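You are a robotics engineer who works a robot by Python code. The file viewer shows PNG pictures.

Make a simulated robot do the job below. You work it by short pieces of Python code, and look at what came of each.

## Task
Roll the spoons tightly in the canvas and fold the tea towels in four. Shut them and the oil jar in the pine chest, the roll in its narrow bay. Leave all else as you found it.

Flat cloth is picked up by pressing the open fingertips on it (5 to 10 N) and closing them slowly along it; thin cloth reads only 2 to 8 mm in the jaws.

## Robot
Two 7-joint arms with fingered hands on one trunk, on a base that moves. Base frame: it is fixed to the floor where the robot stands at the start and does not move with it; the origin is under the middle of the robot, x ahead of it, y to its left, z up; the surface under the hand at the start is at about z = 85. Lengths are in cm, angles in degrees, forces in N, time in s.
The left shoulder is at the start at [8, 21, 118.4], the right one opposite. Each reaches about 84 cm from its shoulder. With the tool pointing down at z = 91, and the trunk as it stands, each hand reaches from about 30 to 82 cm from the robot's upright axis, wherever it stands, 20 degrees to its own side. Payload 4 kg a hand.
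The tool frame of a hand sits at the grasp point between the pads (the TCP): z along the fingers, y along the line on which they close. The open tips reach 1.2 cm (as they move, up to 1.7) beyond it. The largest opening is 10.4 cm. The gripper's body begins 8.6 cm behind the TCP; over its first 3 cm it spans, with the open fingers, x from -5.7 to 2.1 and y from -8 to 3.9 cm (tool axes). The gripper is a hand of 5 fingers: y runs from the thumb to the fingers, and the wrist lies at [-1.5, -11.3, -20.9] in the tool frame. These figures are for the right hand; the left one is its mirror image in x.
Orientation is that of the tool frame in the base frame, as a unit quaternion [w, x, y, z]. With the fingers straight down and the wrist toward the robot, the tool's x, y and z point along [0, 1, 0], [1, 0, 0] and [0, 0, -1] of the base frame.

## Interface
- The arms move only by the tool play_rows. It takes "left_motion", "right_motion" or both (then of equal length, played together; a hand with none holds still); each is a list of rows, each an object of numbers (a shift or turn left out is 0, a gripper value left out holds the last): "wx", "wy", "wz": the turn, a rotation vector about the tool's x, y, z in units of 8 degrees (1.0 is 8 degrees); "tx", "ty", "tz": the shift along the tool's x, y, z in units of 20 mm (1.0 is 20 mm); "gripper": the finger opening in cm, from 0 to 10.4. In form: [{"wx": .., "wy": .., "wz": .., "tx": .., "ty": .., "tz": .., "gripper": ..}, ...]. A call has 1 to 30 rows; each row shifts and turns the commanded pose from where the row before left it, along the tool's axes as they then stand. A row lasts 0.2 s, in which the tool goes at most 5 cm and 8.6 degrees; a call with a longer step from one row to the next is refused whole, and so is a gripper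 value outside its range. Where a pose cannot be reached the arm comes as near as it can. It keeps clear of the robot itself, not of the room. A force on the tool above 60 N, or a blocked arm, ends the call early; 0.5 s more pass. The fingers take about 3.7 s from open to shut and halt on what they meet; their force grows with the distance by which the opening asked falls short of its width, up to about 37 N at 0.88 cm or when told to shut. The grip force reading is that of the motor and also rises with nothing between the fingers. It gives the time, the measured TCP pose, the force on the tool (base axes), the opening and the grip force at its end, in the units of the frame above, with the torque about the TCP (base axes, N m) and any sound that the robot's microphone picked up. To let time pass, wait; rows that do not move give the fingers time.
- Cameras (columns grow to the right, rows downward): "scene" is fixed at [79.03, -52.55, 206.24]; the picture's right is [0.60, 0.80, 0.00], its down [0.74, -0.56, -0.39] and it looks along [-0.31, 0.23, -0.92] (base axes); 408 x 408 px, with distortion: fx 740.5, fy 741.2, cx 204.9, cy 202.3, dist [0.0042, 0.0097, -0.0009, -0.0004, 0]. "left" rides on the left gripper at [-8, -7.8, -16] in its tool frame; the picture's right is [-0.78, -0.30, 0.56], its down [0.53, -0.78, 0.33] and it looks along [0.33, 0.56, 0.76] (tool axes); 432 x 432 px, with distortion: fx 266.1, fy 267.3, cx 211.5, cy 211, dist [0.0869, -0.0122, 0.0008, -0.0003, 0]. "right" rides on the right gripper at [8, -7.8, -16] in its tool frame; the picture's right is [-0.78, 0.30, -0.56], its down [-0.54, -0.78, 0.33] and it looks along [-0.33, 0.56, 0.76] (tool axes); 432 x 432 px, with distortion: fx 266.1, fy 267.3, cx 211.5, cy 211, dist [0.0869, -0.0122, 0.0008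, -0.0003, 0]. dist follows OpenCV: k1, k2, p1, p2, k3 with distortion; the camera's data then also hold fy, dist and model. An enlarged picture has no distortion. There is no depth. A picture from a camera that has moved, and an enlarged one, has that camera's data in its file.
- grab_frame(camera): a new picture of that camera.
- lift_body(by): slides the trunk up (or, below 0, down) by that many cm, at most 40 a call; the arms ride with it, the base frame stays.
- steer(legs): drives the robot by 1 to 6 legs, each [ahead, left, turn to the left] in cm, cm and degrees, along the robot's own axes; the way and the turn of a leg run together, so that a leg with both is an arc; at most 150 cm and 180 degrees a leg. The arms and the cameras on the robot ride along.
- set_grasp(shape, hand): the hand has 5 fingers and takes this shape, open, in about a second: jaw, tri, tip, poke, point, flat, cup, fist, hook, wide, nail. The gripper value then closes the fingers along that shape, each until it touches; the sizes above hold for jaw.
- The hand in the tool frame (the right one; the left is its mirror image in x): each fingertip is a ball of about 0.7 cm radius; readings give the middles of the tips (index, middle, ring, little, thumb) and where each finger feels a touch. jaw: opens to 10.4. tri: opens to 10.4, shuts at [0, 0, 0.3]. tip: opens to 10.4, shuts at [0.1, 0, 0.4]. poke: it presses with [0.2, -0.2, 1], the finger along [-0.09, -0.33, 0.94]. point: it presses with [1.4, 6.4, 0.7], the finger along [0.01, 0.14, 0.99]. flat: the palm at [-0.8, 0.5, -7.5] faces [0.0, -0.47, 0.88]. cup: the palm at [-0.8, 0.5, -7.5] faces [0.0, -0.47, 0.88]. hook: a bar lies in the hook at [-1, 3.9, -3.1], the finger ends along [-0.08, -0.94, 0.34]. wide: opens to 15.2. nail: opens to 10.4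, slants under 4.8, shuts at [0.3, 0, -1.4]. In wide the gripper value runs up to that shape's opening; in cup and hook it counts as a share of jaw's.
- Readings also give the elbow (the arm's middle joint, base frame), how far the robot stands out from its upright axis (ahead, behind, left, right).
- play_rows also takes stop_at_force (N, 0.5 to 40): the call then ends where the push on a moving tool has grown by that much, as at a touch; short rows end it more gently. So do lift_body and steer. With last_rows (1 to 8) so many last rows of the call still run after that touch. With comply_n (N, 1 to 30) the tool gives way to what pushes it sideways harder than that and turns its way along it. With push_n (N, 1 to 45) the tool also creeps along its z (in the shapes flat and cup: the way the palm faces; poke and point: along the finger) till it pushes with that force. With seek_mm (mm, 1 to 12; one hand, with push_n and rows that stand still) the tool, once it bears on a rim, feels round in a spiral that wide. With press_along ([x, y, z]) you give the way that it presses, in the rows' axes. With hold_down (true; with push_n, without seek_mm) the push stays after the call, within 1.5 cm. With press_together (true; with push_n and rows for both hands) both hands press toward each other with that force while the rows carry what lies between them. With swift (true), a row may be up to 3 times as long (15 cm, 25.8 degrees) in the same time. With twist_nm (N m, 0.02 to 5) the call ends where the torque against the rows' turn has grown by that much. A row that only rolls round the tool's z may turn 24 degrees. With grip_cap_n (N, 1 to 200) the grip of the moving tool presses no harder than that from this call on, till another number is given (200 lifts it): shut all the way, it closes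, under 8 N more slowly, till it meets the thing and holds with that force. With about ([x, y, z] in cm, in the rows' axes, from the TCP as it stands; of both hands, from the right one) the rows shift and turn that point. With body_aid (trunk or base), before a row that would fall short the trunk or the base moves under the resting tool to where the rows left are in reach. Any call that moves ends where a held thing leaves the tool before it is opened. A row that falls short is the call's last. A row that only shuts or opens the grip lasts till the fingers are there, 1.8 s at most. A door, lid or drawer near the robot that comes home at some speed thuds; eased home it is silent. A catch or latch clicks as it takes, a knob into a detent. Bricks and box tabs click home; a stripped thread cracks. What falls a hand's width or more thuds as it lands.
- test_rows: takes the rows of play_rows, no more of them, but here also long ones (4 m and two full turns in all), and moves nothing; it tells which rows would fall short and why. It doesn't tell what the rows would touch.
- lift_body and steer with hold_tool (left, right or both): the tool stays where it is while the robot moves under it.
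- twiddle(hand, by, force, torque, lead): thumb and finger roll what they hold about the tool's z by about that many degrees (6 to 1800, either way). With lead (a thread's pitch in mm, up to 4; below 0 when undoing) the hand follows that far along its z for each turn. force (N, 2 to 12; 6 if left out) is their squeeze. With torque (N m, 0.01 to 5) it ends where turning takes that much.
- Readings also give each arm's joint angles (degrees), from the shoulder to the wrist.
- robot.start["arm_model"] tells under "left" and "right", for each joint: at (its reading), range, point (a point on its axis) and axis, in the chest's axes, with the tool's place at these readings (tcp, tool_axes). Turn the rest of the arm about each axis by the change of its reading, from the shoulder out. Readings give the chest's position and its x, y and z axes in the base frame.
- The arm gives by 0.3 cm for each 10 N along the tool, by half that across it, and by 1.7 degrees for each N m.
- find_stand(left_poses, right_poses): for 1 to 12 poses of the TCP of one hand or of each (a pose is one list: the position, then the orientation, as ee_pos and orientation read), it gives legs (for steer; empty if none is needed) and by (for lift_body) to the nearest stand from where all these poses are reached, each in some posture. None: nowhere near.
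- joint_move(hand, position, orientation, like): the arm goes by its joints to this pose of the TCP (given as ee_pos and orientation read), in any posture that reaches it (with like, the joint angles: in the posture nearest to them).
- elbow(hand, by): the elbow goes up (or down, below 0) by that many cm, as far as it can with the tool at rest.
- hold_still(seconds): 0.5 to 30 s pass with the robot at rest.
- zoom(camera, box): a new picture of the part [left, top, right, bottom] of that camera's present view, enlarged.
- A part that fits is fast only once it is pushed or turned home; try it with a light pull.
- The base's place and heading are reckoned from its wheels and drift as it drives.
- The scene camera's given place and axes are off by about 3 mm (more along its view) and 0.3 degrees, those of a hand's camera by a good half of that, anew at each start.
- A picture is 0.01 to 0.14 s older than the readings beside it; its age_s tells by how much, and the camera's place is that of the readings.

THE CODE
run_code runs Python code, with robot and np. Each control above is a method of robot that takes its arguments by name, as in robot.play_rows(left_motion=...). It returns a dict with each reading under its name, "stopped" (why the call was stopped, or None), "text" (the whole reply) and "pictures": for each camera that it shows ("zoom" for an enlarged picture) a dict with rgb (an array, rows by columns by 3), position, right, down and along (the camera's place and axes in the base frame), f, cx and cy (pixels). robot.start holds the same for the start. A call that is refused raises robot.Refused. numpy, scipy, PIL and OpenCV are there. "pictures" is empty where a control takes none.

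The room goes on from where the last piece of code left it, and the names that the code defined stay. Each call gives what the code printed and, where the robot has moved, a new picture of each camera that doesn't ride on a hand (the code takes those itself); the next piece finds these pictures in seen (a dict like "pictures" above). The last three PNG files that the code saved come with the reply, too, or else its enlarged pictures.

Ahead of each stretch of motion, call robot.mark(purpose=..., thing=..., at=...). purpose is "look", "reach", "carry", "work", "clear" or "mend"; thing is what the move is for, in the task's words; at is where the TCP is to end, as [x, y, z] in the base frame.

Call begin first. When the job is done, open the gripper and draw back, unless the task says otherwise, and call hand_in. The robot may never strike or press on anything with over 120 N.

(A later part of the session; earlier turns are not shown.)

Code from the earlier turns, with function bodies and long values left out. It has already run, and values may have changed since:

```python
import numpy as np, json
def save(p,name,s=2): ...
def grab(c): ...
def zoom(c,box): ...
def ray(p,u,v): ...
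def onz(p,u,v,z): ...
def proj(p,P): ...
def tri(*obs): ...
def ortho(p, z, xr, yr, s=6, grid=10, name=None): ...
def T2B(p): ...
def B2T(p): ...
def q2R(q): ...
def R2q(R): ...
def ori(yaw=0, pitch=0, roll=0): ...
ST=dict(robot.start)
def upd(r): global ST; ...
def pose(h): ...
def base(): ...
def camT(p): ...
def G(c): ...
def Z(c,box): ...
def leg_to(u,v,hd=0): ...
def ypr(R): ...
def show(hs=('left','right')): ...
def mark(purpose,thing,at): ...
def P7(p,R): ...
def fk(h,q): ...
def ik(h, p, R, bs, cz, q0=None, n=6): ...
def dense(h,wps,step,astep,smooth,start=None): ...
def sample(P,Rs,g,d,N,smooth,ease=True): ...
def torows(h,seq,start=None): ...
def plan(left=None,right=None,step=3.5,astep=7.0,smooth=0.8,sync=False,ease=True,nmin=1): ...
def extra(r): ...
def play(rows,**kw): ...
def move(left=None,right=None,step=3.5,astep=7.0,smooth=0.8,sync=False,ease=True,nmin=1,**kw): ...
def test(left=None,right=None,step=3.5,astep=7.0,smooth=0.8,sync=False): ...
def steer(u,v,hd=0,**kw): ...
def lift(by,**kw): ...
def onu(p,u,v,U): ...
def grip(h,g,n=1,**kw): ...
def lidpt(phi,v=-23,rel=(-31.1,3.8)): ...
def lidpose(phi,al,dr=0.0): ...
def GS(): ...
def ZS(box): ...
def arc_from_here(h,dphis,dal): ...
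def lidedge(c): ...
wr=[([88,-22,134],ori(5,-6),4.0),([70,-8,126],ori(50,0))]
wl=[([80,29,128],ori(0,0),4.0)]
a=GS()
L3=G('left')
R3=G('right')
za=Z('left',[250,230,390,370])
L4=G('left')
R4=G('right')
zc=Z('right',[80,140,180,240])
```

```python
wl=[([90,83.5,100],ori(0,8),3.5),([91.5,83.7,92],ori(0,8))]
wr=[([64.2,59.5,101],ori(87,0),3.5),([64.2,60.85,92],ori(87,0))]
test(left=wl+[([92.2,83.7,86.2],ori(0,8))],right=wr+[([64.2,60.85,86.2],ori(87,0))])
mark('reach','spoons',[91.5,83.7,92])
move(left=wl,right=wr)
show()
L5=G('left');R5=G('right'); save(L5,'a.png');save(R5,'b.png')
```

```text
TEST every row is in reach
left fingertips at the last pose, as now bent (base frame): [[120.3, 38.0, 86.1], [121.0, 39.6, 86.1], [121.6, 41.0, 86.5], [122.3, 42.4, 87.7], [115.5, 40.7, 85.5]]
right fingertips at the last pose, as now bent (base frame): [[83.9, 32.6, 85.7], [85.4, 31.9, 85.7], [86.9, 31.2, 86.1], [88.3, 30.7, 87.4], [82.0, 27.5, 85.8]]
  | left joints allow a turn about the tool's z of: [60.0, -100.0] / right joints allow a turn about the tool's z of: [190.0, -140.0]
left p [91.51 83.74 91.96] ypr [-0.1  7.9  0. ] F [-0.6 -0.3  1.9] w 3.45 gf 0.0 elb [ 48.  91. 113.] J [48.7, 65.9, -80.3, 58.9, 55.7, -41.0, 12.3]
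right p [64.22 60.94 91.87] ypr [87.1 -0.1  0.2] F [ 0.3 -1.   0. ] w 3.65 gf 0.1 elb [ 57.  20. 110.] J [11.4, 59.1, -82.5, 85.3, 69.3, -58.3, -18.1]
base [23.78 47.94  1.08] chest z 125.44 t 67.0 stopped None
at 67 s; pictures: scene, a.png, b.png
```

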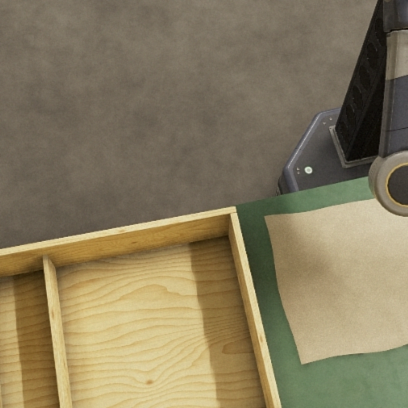

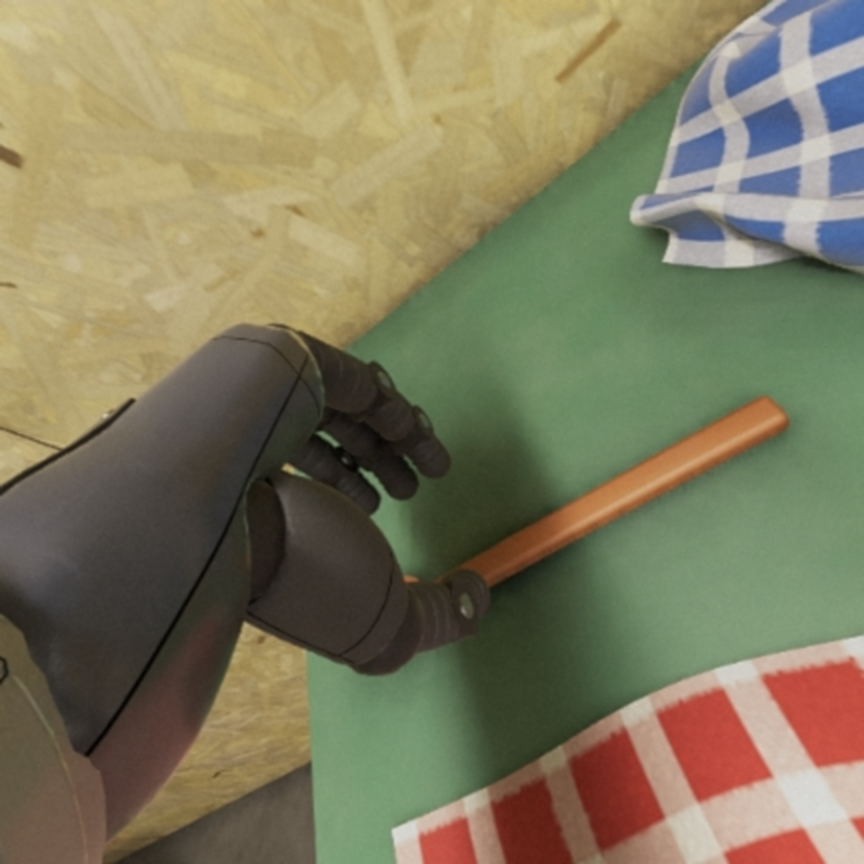

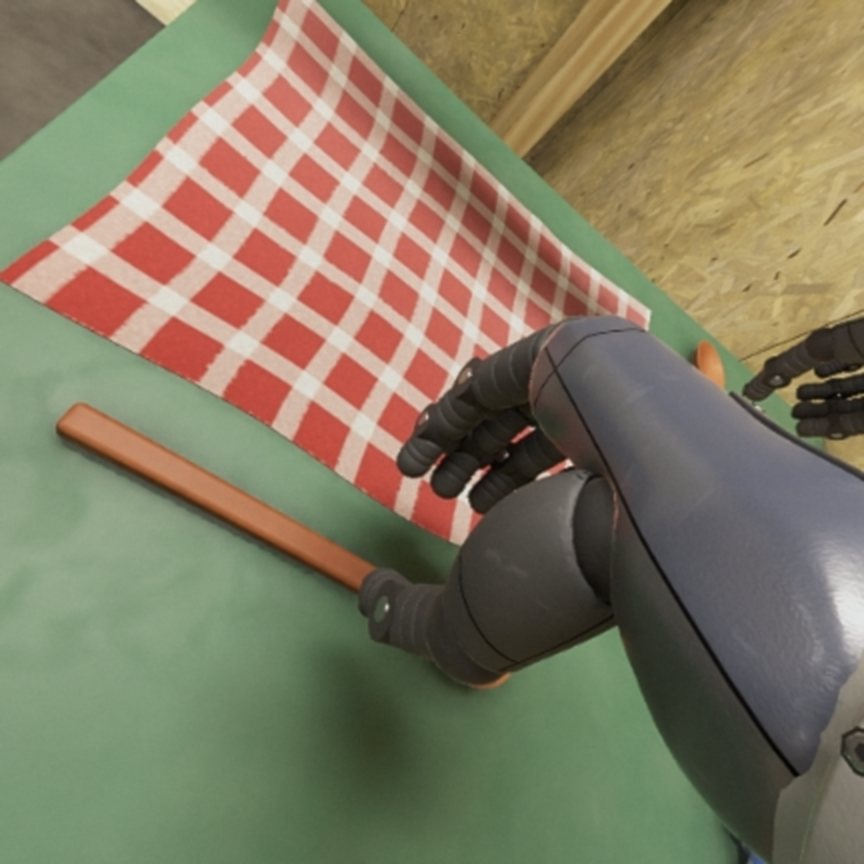

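```python
print('sp3',onz(L5,770/2,407/2,86),onz(L5,490/2,563/2,86),tri((L5,775/2,408/2),(L4,620/2,345/2)))
print('sp4',onz(R5,68/2,415/2,86),onz(R5,360/2,570/2,86),tri((R5,68/2,415/2),(R4,16/2,376/2)))
print('red corner',tri((L5,392/2,829/2),(L4,471/2,520/2),(R4,328/2,124/2)), onz(R5,0,275/2,85.2))
ortho(R5,85.1,(45,90),(55,100),14,grid=5,name='a.png')
```

```text
sp3 [92.41 72.24 86.  ] [92.2  84.69 86.  ] (array([92.47, 72.09, 85.62]), [0.01, 0.01])
sp4 [52.85 61.14 86.  ] [65.6  60.48 86.  ] (array([52.83, 61.15, 86.4 ]), [0.16, 0.16])
red corner (array([84.41, 92.46, 86.07]), [0.4, 0.18, 0.43]) [48.26 65.15 85.2 ]
at 67 s; pictures: a.png
```

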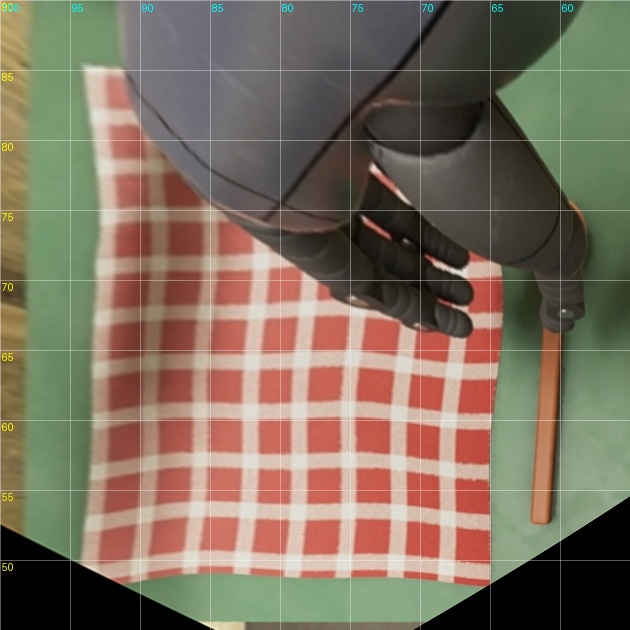

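```python
mark('reach','spoons',[92.25,83.7,86.2])
move(left=[([92.2,83.7,87.3],ori(0.8,3))],right=[([64.3,60.55,87.3],ori(87,0))],step=2)
move(left=[([92.25,83.7,85.8],ori(0.8,3))],right=[([64.3,60.55,85.7],ori(87,0))],step=0.25,stop_at_force=5,ease=False)
show(); print(ST['left_fingertips'],ST['right_fingertips'])
```

```text
| left joints allow a turn about the tool's z of: [40.0, -80.0] / right joints allow a turn about the tool's z of: [200.0, -130.0]
  | left_touch: [-, -, -, -, [-0.38, -2.89, 1.17]] / right_touch: [[0.97, 2.55, 1.26], -, -, -, [0.39, -2.85, 1.17]] / left joints allow a turn about the tool's z of: [40.0, -80.0] / right joints allow a turn about the tool's z of: [200.0, -120.0] / stopped in row 7 (right hand): the force on the tool changed by as much as was asked; the commanded pose now lies on the row's line, as far along as the tool got
STOPPED stopped in row 7 (right hand): the force on the tool changed by as much as was asked; the commanded pose now lies on the row's line, as far along as the tool got
left p [92.22 83.65 86.33] ypr [ 0.8  2.8 -0.1] F [0.4 0.1 3.2] w 3.44 gf 0.0 elb [ 50.  89. 112.] J [41.1, 64.1, -80.2, 45.3, 60.3, -38.8, 6.9]
right p [64.21 60.56 86.23] ypr [87.1 -0.  -0.4] F [-0.7  0.9  4.8] w 3.29 gf 0.0 elb [ 55.  21. 107.] J [12.1, 52.9, -85.3, 80.6, 66.2, -53.1, -23.4]
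base [23.78 47.94  1.08] chest z 125.33 t 70.3 stopped stopped in row 7 (right hand): the force on the tool changed by as much as was asked; the commanded pose now lies on the row's line, as far along as the tool got
[[-0.61, 2.47, 0.43], [1.13, 2.53, 0.43], [2.68, 2.52, 0.04], [4.17, 2.74, -1.16], [-0.06, -2.49, 0.38]] [[0.61, 2.38, 0.43], [-1.11, 2.46, 0.45], [-2.74, 2.48, -0.05], [-4.16, 2.74, -1.3], [0.05, -2.47, 0.3]]
at 70 s; pictures: scene
```

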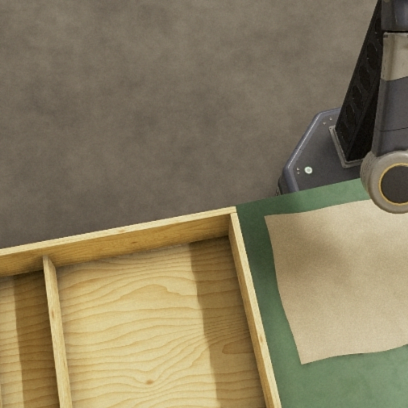

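```python
r=upd(robot.play_rows(left_motion=[dict(tz=-0.12,gripper=0),dict(gripper=0)],right_motion=[dict(tz=-0.15,gripper=0),dict(gripper=0)],grip_cap_n=12)); extra(r)
show(); print(ST['left_fingertips'],ST['right_fingertips'])
pl,Rl=pose('left');pr,Rr=pose('right')
if ST['left_width']>0.5 and ST['right_width']>0.5:
    mark('carry','spoons',pl+[0,0,6])
    move(left=[(pl+[0,0,6],Rl)],right=[(pr+[0,0,6],Rr)],step=1.5)
    show()
L6=G('left');R6=G('right'); save(L6,'a.png');save(R6,'b.png')
```

```text
| left_touch: [[-0.55, 0.5, 0.66], [1.13, 0.51, 0.44], -, -, [0.0, -0.86, 0.52]] / right_touch: [[0.6, 0.64, 0.37], -, -, -, [0.02, -0.84, 0.43]] / left joints allow a turn about the tool's z of: [40.0, -80.0] / right joints allow a turn about the tool's z of: [200.0, -120.0]
left p [92.2  83.7  86.53] ypr [ 0.8  2.9 -0.2] F [0.6 0.5 1.9] w 0.91 gf 0.1 elb [ 50.  89. 112.] J [41.4, 64.2, -80.2, 45.9, 60.0, -39.0, 7.2]
right p [64.26 60.45 86.44] ypr [87.1 -0.1 -0.2] F [-0.   0.1  0.1] w 1.2 gf 0.1 elb [ 55.  20. 107.] J [12.4, 53.0, -85.2, 81.0, 66.1, -53.5, -23.2]
base [23.78 47.94  1.08] chest z 125.33 t 71.2 stopped None
[[-0.57, 1.25, 0.53], [1.09, 1.18, 0.54], [2.75, 1.38, 0.03], [4.3, 1.49, -1.16], [0.02, -1.51, 0.3]] [[0.6, 1.19, 0.44], [-1.15, 1.29, 0.4], [-2.7, 1.27, -0.01], [-4.22, 1.62, -1.35], [0.0, -1.45, 0.25]]
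  | left_touch: [[-0.9, 0.69, 1.03], [0.96, 0.74, 1.2], [3.18, 0.1, 0.79], -, [-0.08, -0.22, 0.48]] / left joints allow a turn about the tool's z of: [50.0, -90.0] / right joints allow a turn about the tool's z of: [190.0, -140.0]
left p [92.16 83.66 92.48] ypr [ 0.8  2.9 -0.2] F [-0.9 -0.2 -0.6] w 0.55 gf 11.4 elb [ 50.  90. 114.] J [44.0, 68.7, -78.1, 53.0, 59.5, -46.6, 10.2]
right p [64.23 60.47 92.38] ypr [87.1 -0.1 -0.2] F [-0.1 -0.8  0.1] w 0.0 gf 3.2 elb [ 57.  20. 110.] J [12.2, 58.8, -81.7, 86.7, 68.5, -59.7, -17.9]
base [23.77 47.93  1.08] chest z 125.42 t 72.8 stopped None
at 73 s; pictures: scene, a.png, b.png
```

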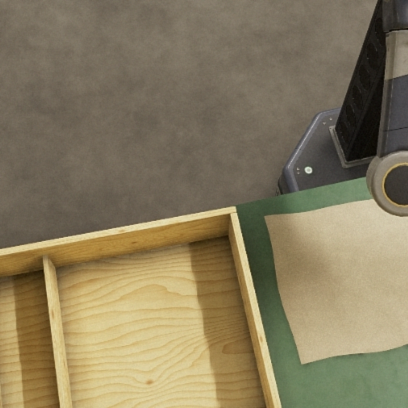

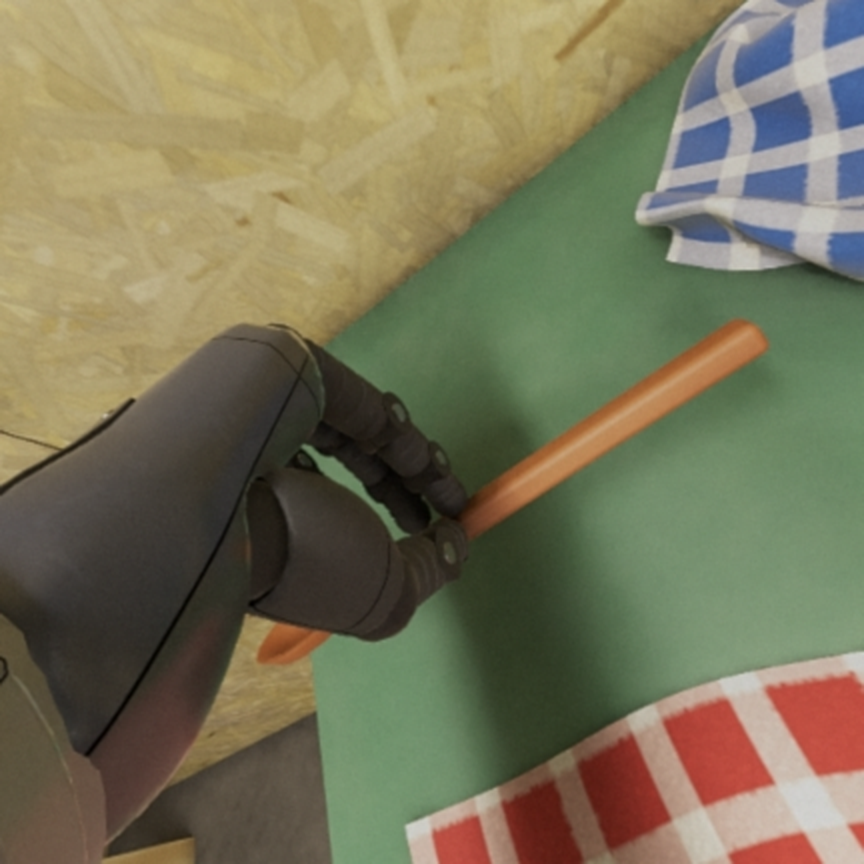

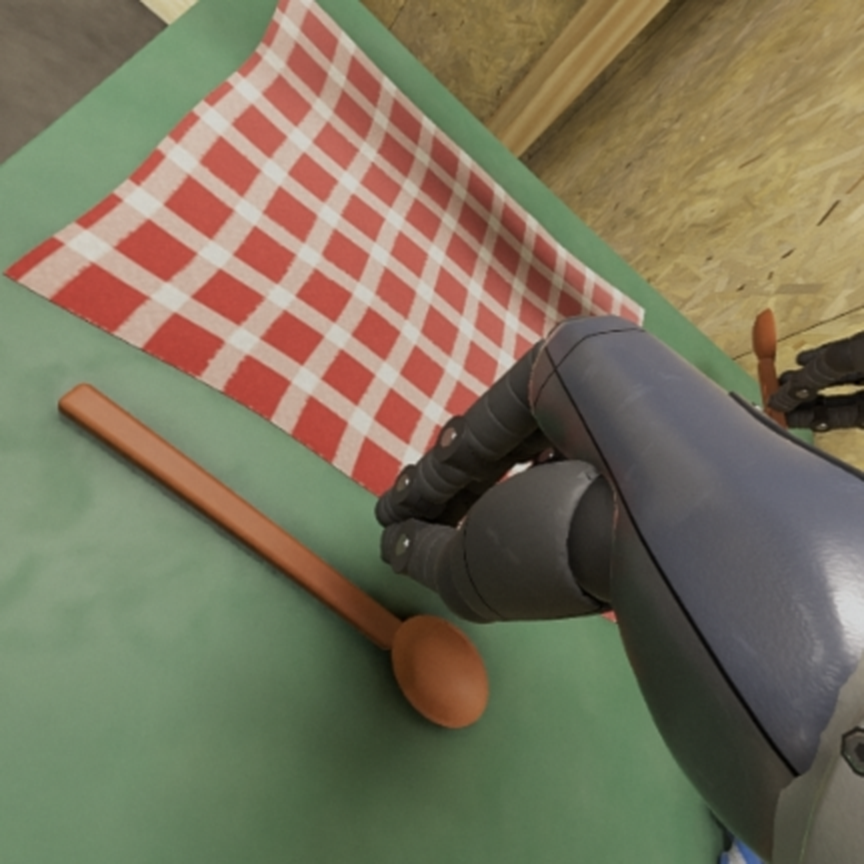

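```python
a=onz(R6,74/2,396/2,86); b=onz(R6,398/2,632/2,86); print(a,b)
d=(b-a)/np.linalg.norm(b-a); g=a+11.6*d; yw=np.degrees(np.arctan2(d[1],d[0]))+90; print(g,yw)
mark('mend','spoons',[g[0],g[1],86.2])
move(right=[([g[0],g[1],91],ori(yw,0),3.0),([g[0],g[1],86.25],ori(yw,0))],step=1.0)
def close(hs,cap=12,g=0,tmax=4,**kw):
    hs=[hs] if isinstance(hs,str) else hs
    r=upd(robot.play_rows(**{x+'_motion':[dict(gripper=g)]+[{'gripper':g}]*tmax for x in hs},grip_cap_n=cap,**kw)); extra(r); return r
show(['right'])
close('right',10)
show(); print(ST['left_fingertips'],ST['right_fingertips'])
```

```text
[52.57 61.57 86.  ] [68.65 58.42 86.  ]
[63.96 59.34 86.  ] 78.91510715963106
  | right joints allow a turn about the tool's z of: [190.0, -150.0] / stopped in row 8 (left hand): the held thing left the tool; the commanded pose is now the measured one
STOPPED stopped in row 8 (left hand): the held thing left the tool; the commanded pose is now the measured one
right p [63.99 59.43 86.76] ypr [78.5  0.1 -0.1] F [ 1.1 -0.2 -0.4] w 2.91 gf 0.1 elb [ 54.  19. 106.] J [16.2, 50.6, -86.6, 86.6, 56.6, -53.6, -10.6]
base [23.78 47.94  1.08] chest z 125.42 t 75.0 stopped stopped in row 8 (left hand): the held thing left the tool; the commanded pose is now the measured one
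  | right_touch: [[0.72, 0.17, 0.79], [-1.31, 0.42, 1.0], -, -, [-0.21, -0.74, 0.78]] / right joints allow a turn about the tool's z of: [190.0, -150.0]
left p [92.15 83.63 92.48] ypr [ 0.8  2.9 -0.2] F [-0.9 -0.1 -0.5] w 0.0 gf 2.8 elb [ 50.  90. 114.] J [43.9, 68.7, -78.1, 52.8, 59.5, -46.6, 10.1]
right p [63.97 59.43 86.99] ypr [78.5  0.3 -0.1] F [-0.4 -1.5  5.8] w 0.13 gf 9.9 elb [ 54.  19. 106.] J [16.2, 50.7, -86.5, 86.8, 56.6, -53.8, -10.4]
base [23.77 47.93  1.08] chest z 125.43 t 77.3 stopped None
[[-0.53, 0.31, 0.5], [1.07, 0.44, 0.28], [2.76, 0.34, -0.01], [4.33, 0.47, -1.25], [0.13, -0.53, 0.29]] [[0.59, 0.29, 0.35], [-1.09, 0.76, 0.29], [-2.84, 0.1, 0.04], [-4.26, 0.37, -1.13], [-0.06, -0.81, 0.17]]
at 77 s; pictures: scene
```

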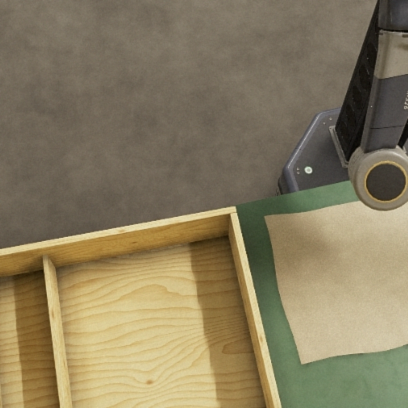

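```python
L6=G('left');R6=G('right'); save(L6,'a.png');save(R6,'b.png')
```

```text
at 77 s; pictures: a.png, b.png
```

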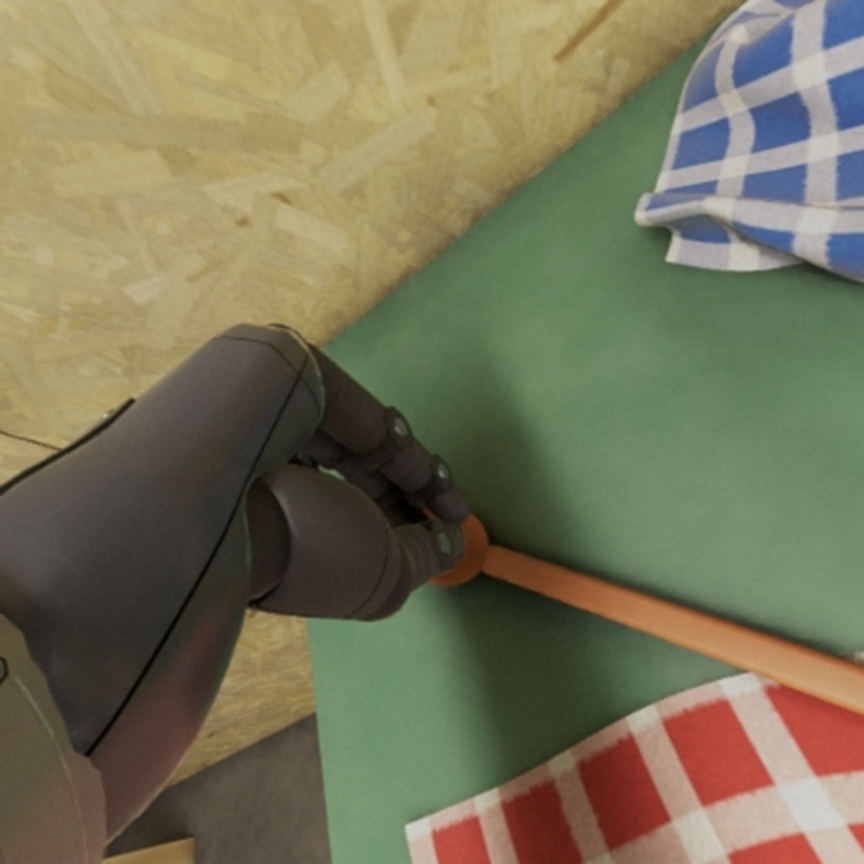

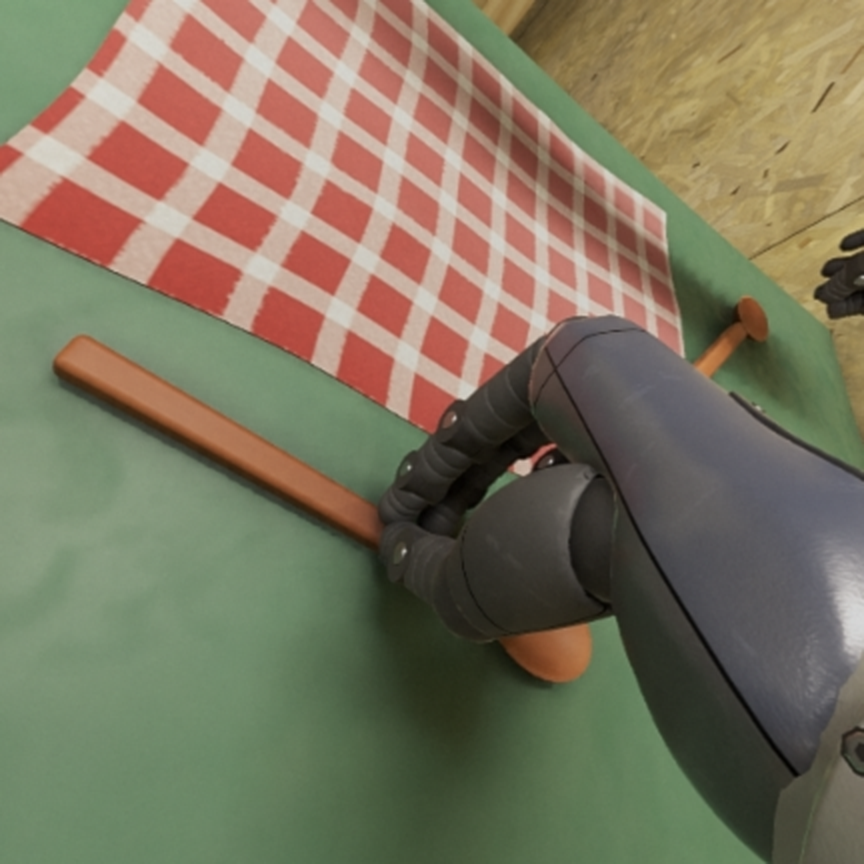

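```python
a3=onz(L6,490/2,556/2,86); b3=onz(L6,860/2,680/2,86.1); d3=(b3-a3); d3[2]=0; d3/=np.linalg.norm(d3); print(a3,b3,d3)
g3=a3+3.9*d3; y3=np.degrees(np.arctan2(-d3[1],-d3[0]))-90; print(g3,y3)
pr,Rr=pose('right')
mark('mend','spoons',pr+[0,0,3])
move(right=[(pr+[0,0,3],Rr,2.0)],step=1.5)
upd(robot.set_grasp(shape='nail',hand='right')); upd(robot.set_grasp(shape='nail',hand='left'))
print(ST['left_fingertips'],ST['right_fingertips'])
test(left=[([g3[0],g3[1],89.5],ori(y3,0),2.4),([g3[0],g3[1],84.5],ori(y3,0),2.4)])
```

```text
[92.78 84.65 86.  ] [84.48 75.02 86.1 ] [-0.65 -0.76  0.  ]
[90.23 81.7  86.  ] -40.7279579144552
  | right joints allow a turn about the tool's z of: [180.0, -150.0]
[[-0.05, 5.29, 0.38], [0.83, -0.4, -4.65], [2.44, -0.82, -5.43], [3.6, -0.9, -5.77], [-0.04, -5.72, 0.19]] [[0.02, 5.73, 0.31], [-0.89, -0.43, -4.71], [-2.59, -0.64, -5.52], [-3.67, -0.82, -6.11], [-0.06, -5.97, 0.16]]
TEST every row is in reach
left fingertips at the last pose, as now bent (base frame): [[117.7, 33.6, 84.2], [116.1, 39.4, 89.1], [117.4, 40.3, 90.0], [118.3, 41.0, 90.4], [112.9, 43.9, 84.3]]
at 80 s; pictures: scene
```

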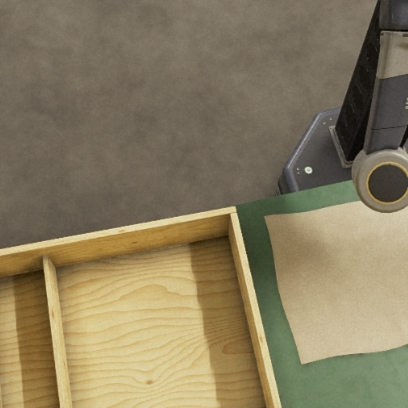

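```python
a=onz(R6,76/2,352/2,86); b=onz(R6,375/2,520/2,86); d4=(b-a)/np.linalg.norm(b-a); g4=a+11.7*d4; y4=np.degrees(np.arctan2(d4[1],d4[0]))+90; print(a,g4,y4)
g3=a3+4.1*d3
mark('mend','spoons',[g3[0],g3[1],88])
move(left=[([g3[0],g3[1],88.5],ori(y3,0),2.4)],right=[([g4[0],g4[1],88.5],ori(y4,0),2.4)],nmin=12)
show(); print(ST['left_fingertips'],ST['right_fingertips'])
L6=G('left');R6=G('right'); save(L6,'a.png');save(R6,'b.png')
```

```text
[52.64 61.4  86.  ] [64.13 59.23 86.  ] 79.31367913515
  | left joints allow a turn about the tool's z of: [10.0, -130.0] / right joints allow a turn about the tool's z of: [120.0, -150.0]
left p [90.04 81.64 88.5 ] ypr [-40.4   0.4   0. ] F [-0.1 -0.9  1.8] w 2.33 gf 0.1 elb [ 52.  87. 113.] J [35.8, 66.8, -64.5, 30.1, 89.4, -59.9, -61.1]
right p [64.19 59.2  88.61] ypr [79.1  0.1 -0.1] F [0.5 0.1 0.4] w 2.43 gf 0.0 elb [ 54.  19. 107.] J [16.3, 52.1, -84.8, 88.3, 58.1, -56.2, -10.8]
base [23.78 47.94  1.08] chest z 125.42 t 83.7 stopped None
[[-0.31, 1.85, -1.35], [0.89, -0.45, -4.72], [2.52, -0.71, -5.51], [3.65, -0.74, -6.19], [-0.21, -1.96, -1.45]] [[0.31, 2.08, -1.33], [-0.89, -0.43, -4.71], [-2.59, -0.64, -5.52], [-3.65, -0.83, -6.25], [0.17, -2.04, -1.49]]
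at 84 s; pictures: scene, a.png, b.png
```

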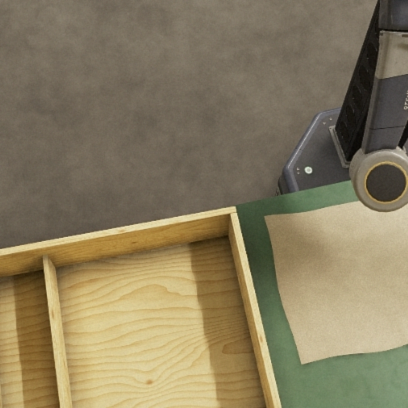

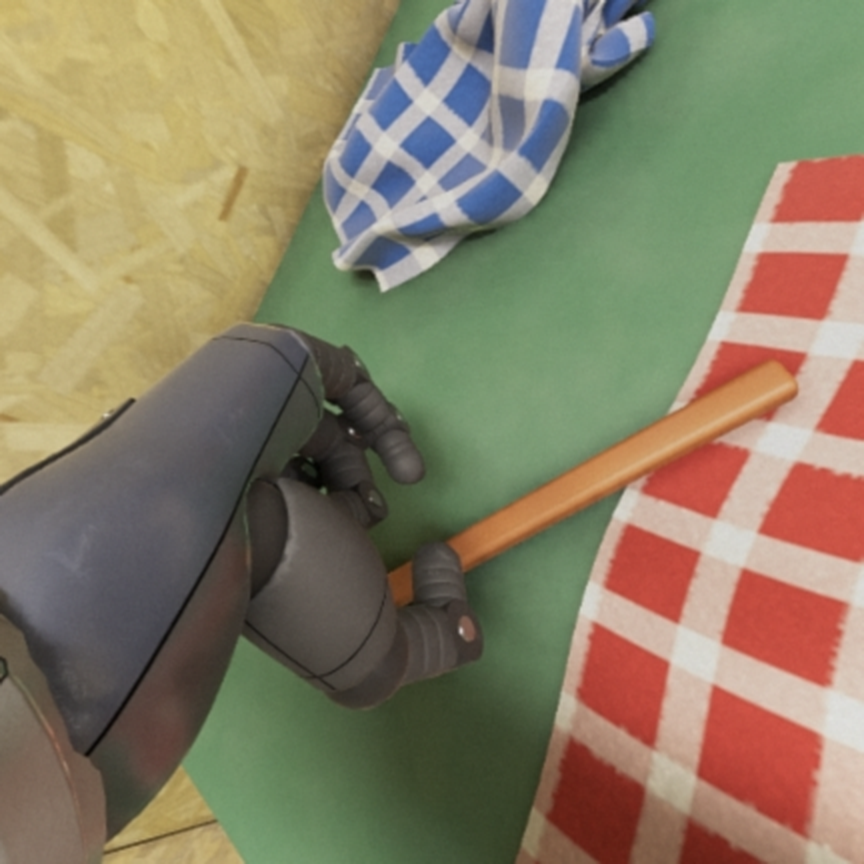

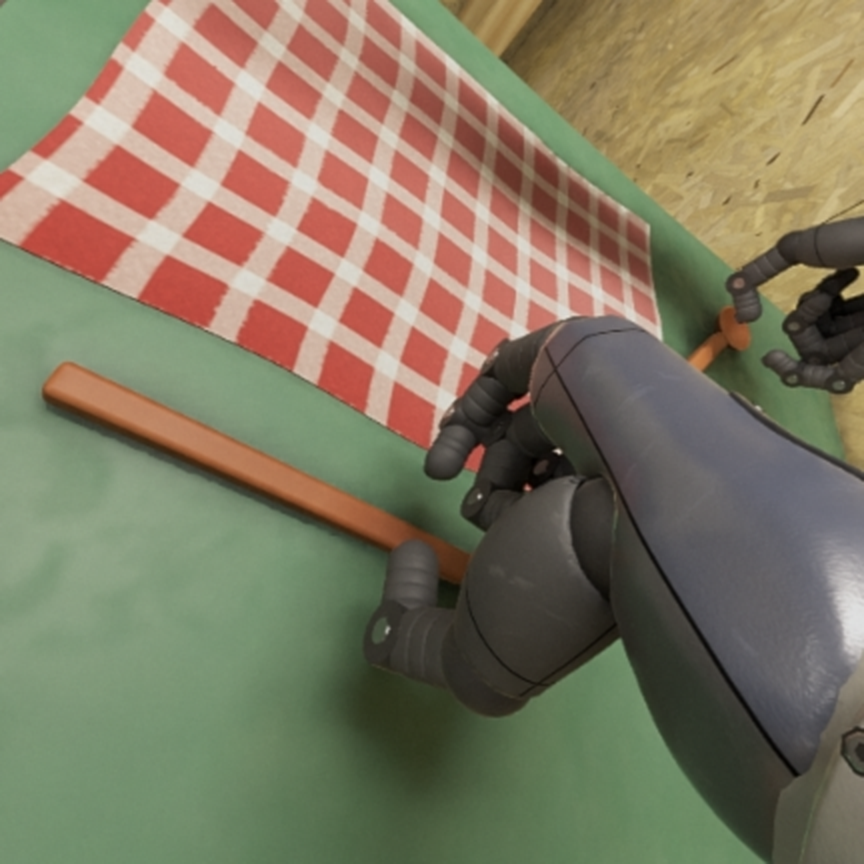

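```python
a=onz(L6,783/2,376/2,86.2); b=onz(L6,462/2,545/2,86.05); d=(b-a)/np.linalg.norm(b-a); g3=a+11.6*d; print(a,g3,np.degrees(np.arctan2(d[1],d[0]))-90)
a=onz(R6,62/2,378/2,86); b=onz(R6,400/2,528/2,86); d=(b-a)/np.linalg.norm(b-a); g4=a+11.6*d; print(a,g4,np.degrees(np.arctan2(d[1],d[0]))+90)
mark('mend','spoons',[g3[0],g3[1],84.4])
move(left=[([g3[0],g3[1],84.8],ori(y3,0))],right=[([g4[0],g4[1],84.8],ori(y4,0))],step=1.2)
def still(hs,n,**kw):
    hs=[hs] if isinstance(hs,str) else hs
    r=upd(robot.play_rows(**{x+'_motion':[dict(tz=0)]*n for x in hs},**kw)); extra(r); return r
still(['left','right'],4,push_n=3)
show()
```

```text
[82.08 73.1  86.2 ] [89.87 81.7  86.06] -42.18057626634176
[52.66 60.83 86.  ] [64.22 59.89 86.  ] 85.36757782088438
  | left joints allow a turn about the tool's z of: [10.0, -130.0] / right joints allow a turn about the tool's z of: [200.0, -120.0]
  | right_touch: [[0.59, 1.51, -0.7], -, -, -, -] / left joints allow a turn about the tool's z of: [10.0, -130.0] / right joints allow a turn about the tool's z of: [200.0, -120.0]
left p [89.88 81.72 84.65] ypr [-40.7  -0.2  -0.1] F [-0.9 -0.1  1.2] w 2.33 gf 0.1 elb [ 53.  85. 112.] J [32.4, 65.2, -64.9, 22.3, 92.8, -57.3, -67.8]
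right p [64.24 59.9  84.28] ypr [79.6  0.1  0. ] F [0.  0.  1.6] w 2.45 gf 0.1 elb [ 54.  20. 106.] J [14.6, 49.0, -87.1, 82.0, 57.4, -50.6, -14.4]
base [23.78 47.94  1.08] chest z 125.37 t 86.3 stopped None
at 86 s; pictures: scene
```

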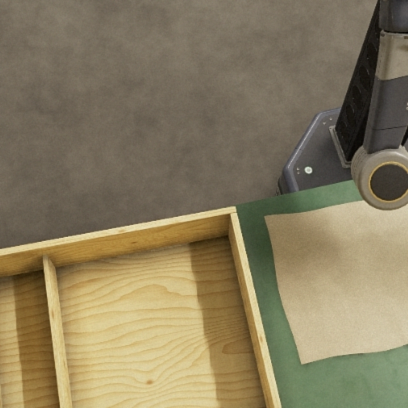

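```python
r=upd(robot.play_rows(left_motion=[dict(tz=0.18),dict(tz=0),dict(tz=0)],right_motion=[dict(tz=0.02),dict(tz=0),dict(tz=0)],push_n=4)); extra(r); show()
r=close(['left','right'],5,push_n=3.5,tmax=8)
show(); print(ST['left_fingertips'],ST['right_fingertips'])
L6=G('left');R6=G('right'); save(L6,'a.png');save(R6,'b.png')
```

```text
| left_touch: [[-0.56, 1.54, -0.7], -, -, -, -] / right_touch: [[0.55, 1.52, -0.72], -, -, -, -] / left joints allow a turn about the tool's z of: [0.0, -130.0] / right joints allow a turn about the tool's z of: [200.0, -110.0]
left p [89.86 81.68 84.3 ] ypr [-40.8  -0.1  -0.1] F [-1.5 -0.4  2.8] w 2.37 gf 0.0 elb [ 53.  85. 112.] J [31.9, 65.0, -64.5, 21.5, 93.0, -57.0, -68.6]
right p [64.19 59.86 84.28] ypr [79.6  0.3 -0. ] F [ 1.  -0.   4.6] w 2.45 gf 0.1 elb [ 54.  20. 106.] J [14.8, 48.8, -87.2, 82.2, 57.4, -50.5, -14.4]
base [23.78 47.94  1.08] chest z 125.37 t 87.3 stopped None
  | left_touch: [[-0.48, 0.8, -0.98], -, -, -, [-0.25, -0.79, -1.49]] / right_touch: [[0.35, 0.84, -1.02], -, -, -, [0.26, -0.64, -1.45]] / left joints allow a turn about the tool's z of: [0.0, -130.0] / right joints allow a turn about the tool's z of: [200.0, -120.0]
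left p [89.88 81.7  84.25] ypr [-40.7  -0.1  -0.1] F [-1.6  1.4  3.6] w 0.96 gf 4.9 elb [ 53.  85. 112.] J [31.8, 65.0, -64.4, 21.2, 93.0, -56.9, -68.7]
right p [64.22 59.85 84.32] ypr [79.6  0.1  0. ] F [ 1.1 -0.9  4.4] w 0.9 gf 5.0 elb [ 54.  20. 106.] J [14.7, 48.9, -87.0, 82.1, 57.4, -50.7, -14.5]
base [23.77 47.93  1.08] chest z 125.36 t 90.2 stopped None
[[-0.41, 1.08, -1.42], [0.84, -0.26, -5.65], [2.48, -0.66, -6.39], [3.71, -0.58, -6.83], [-0.28, -1.28, -1.66]] [[0.41, 1.09, -1.34], [-0.95, -0.27, -5.69], [-2.49, -0.56, -6.46], [-3.57, -0.64, -6.88], [0.24, -1.32, -1.63]]
at 90 s; pictures: scene, a.png, b.png
```

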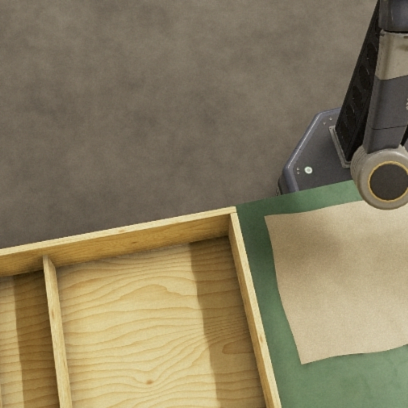

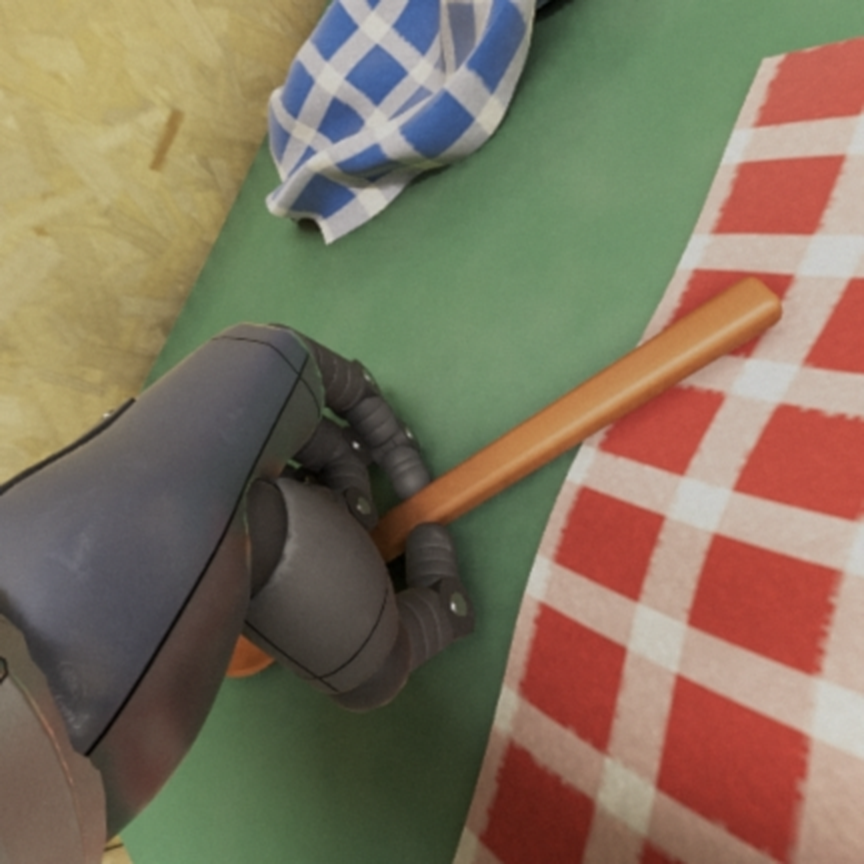

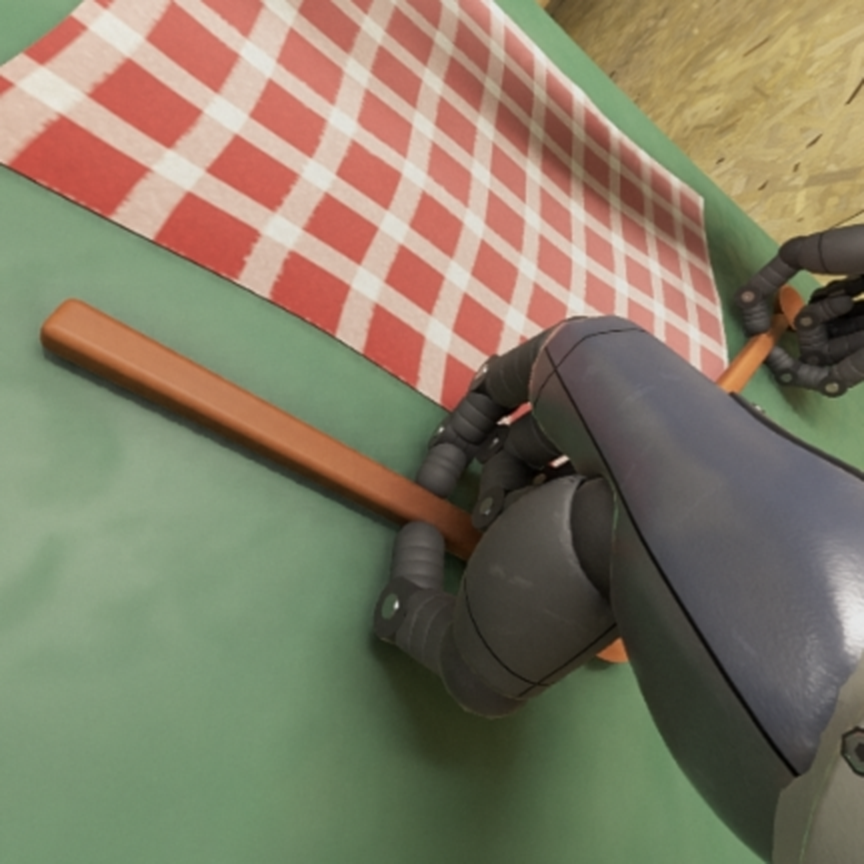

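```python
pl,Rl=pose('left');pr,Rr=pose('right')
mark('carry','spoons',pl+[0,0,4])
move(left=[(pl+[0,0,4],Rl)],right=[(pr+[0,0,4],Rr)],step=0.8)
show(); print(ST['left_fingertips'],ST['right_fingertips'])
L6=G('left');R6=G('right'); save(L6,'a.png');save(R6,'b.png')
```

```text
| left_touch: [[-0.3, 0.58, -1.31], -, -, -, [-0.26, -0.71, -1.42]] / right_touch: [[0.3, 0.64, -1.35], -, -, -, [0.3, -0.64, -1.35]] / left joints allow a turn about the tool's z of: [10.0, -130.0] / right joints allow a turn about the tool's z of: [190.0, -140.0]
left p [89.87 81.73 88.17] ypr [-40.7  -0.2  -0.1] F [-0.6  1.5 -0.3] w 0.93 gf 4.8 elb [ 52.  87. 113.] J [35.7, 66.9, -65.4, 29.7, 89.9, -60.0, -61.5]
right p [64.19 59.85 88.22] ypr [79.6 -0.   0. ] F [-0.9 -0.5  0.1] w 0.86 gf 4.9 elb [ 55.  20. 107.] J [14.6, 52.0, -84.3, 86.7, 58.3, -55.9, -11.2]
base [23.77 47.93  1.08] chest z 125.36 t 91.8 stopped None
[[-0.41, 1.08, -1.42], [0.87, -0.16, -5.73], [2.48, -0.66, -6.39], [3.71, -0.58, -6.83], [-0.28, -1.28, -1.66]] [[0.42, 1.08, -1.23], [-0.95, -0.27, -5.69], [-2.49, -0.56, -6.46], [-3.57, -0.64, -6.88], [0.36, -1.25, -1.47]]
at 92 s; pictures: scene, a.png, b.png
```

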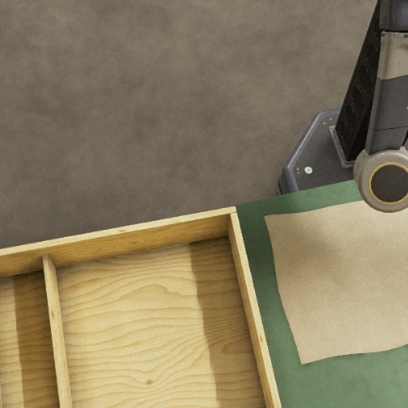

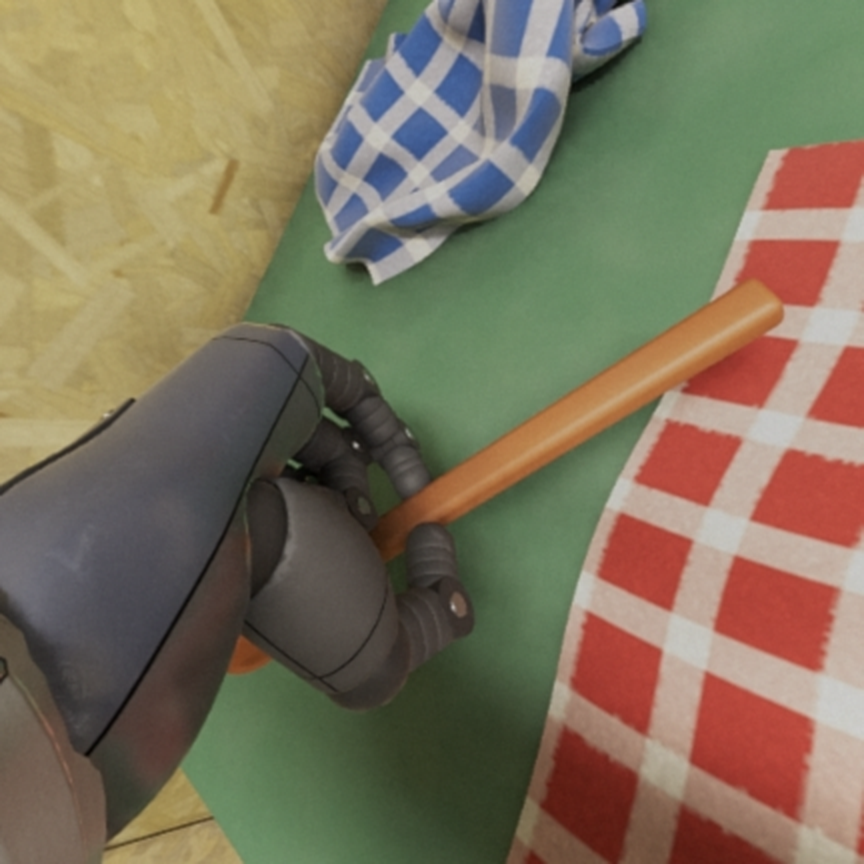

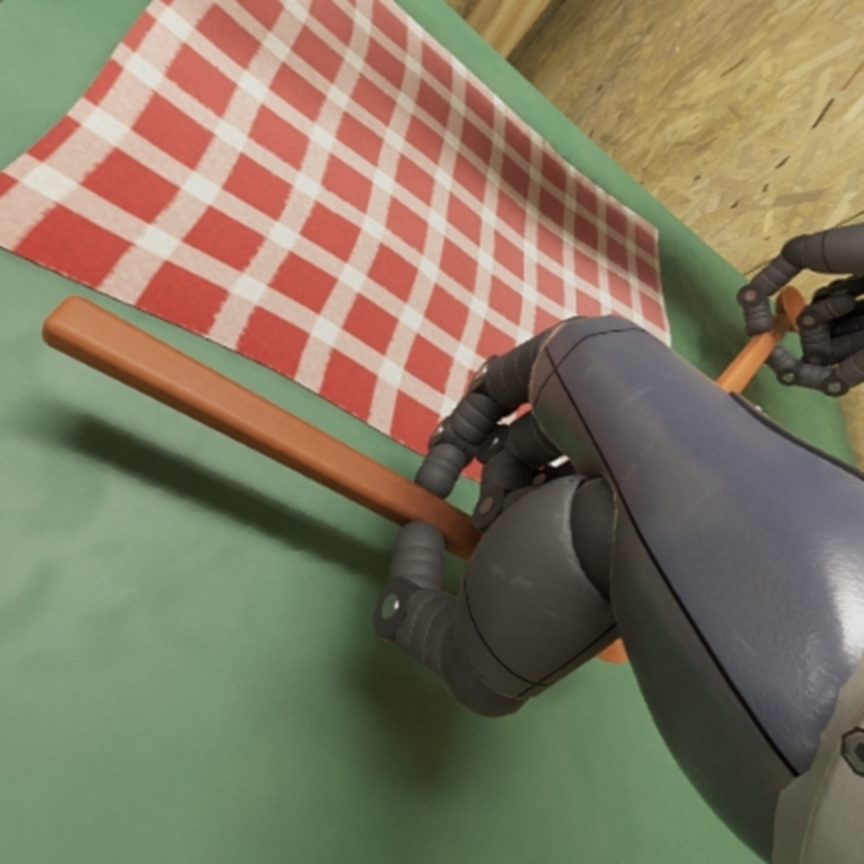

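```python
wl=[([88,80,95],ori(-35,0)),([77,73,96],ori(-4,0))]
wr=[([64,57,94],ori(68,0)),([66,45,97],ori(0,0))]
test(left=wl,right=wr)
mark('carry','spoons',[61,16.4,96])
move(left=wl,right=wr,step=2.5,astep=6)
steer(17,17.7,0)
show()
L7=G('left');R7=G('right'); save(L7,'a.png');save(R7,'b.png')
S7=GS(); ortho(S7,85.1,(40,90),(-5,45),16,grid=5,name='c.png')
```

```text
TEST every row is in reach
left fingertips at the last pose, as now bent (base frame): [[100.6, 35.0, 97.4], [100.0, 36.7, 101.7], [100.4, 38.3, 102.4], [101.0, 39.4, 102.9], [98.5, 36.2, 97.6]]
right fingertips at the last pose, as now bent (base frame): [[79.7, 14.6, 98.3], [77.9, 14.0, 102.7], [77.0, 12.6, 103.4], [76.5, 11.6, 103.9], [77.4, 15.5, 98.5]]
  | left_touch: [[-0.24, 0.59, -1.28], -, -, -, [-0.35, -0.64, -1.56]] / right_touch: [[0.02, 0.52, -1.23], -, -, -, [0.19, -0.7, -1.41]] / left joints allow a turn about the tool's z of: [180.0, -150.0] / right joints allow a turn about the tool's z of: [20.0, -240.0]
  | left_touch: [[-0.21, 0.51, -1.2], -, -, -, [-0.3, -0.75, -1.57]] / right_touch: [[0.17, 0.53, -1.18], -, -, -, [0.19, -0.8, -1.4]]
left p [70.62 41.59 96.08] ypr [-5.7 -0.1  0.1] F [-1.5  0.9  1.3] w 0.9 gf 5.5 elb [ 36.  63. 111.] J [60.7, 61.0, -83.3, 100.1, 43.5, -68.5, 31.3]
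right p [59.05 13.89 97.  ] ypr [-1.2 -0.1 -0.2] F [ 0.6  1.3 -0.4] w 0.93 gf 5.6 elb [ 43. -14. 104.] J [24.0, 45.1, -78.9, 115.8, 12.8, -103.8, 65.6]
base [17.14 17.83 -0.52] chest z 125.42 t 97.9 stopped None
at 98 s; pictures: scene, a.png, b.png, c.png
```

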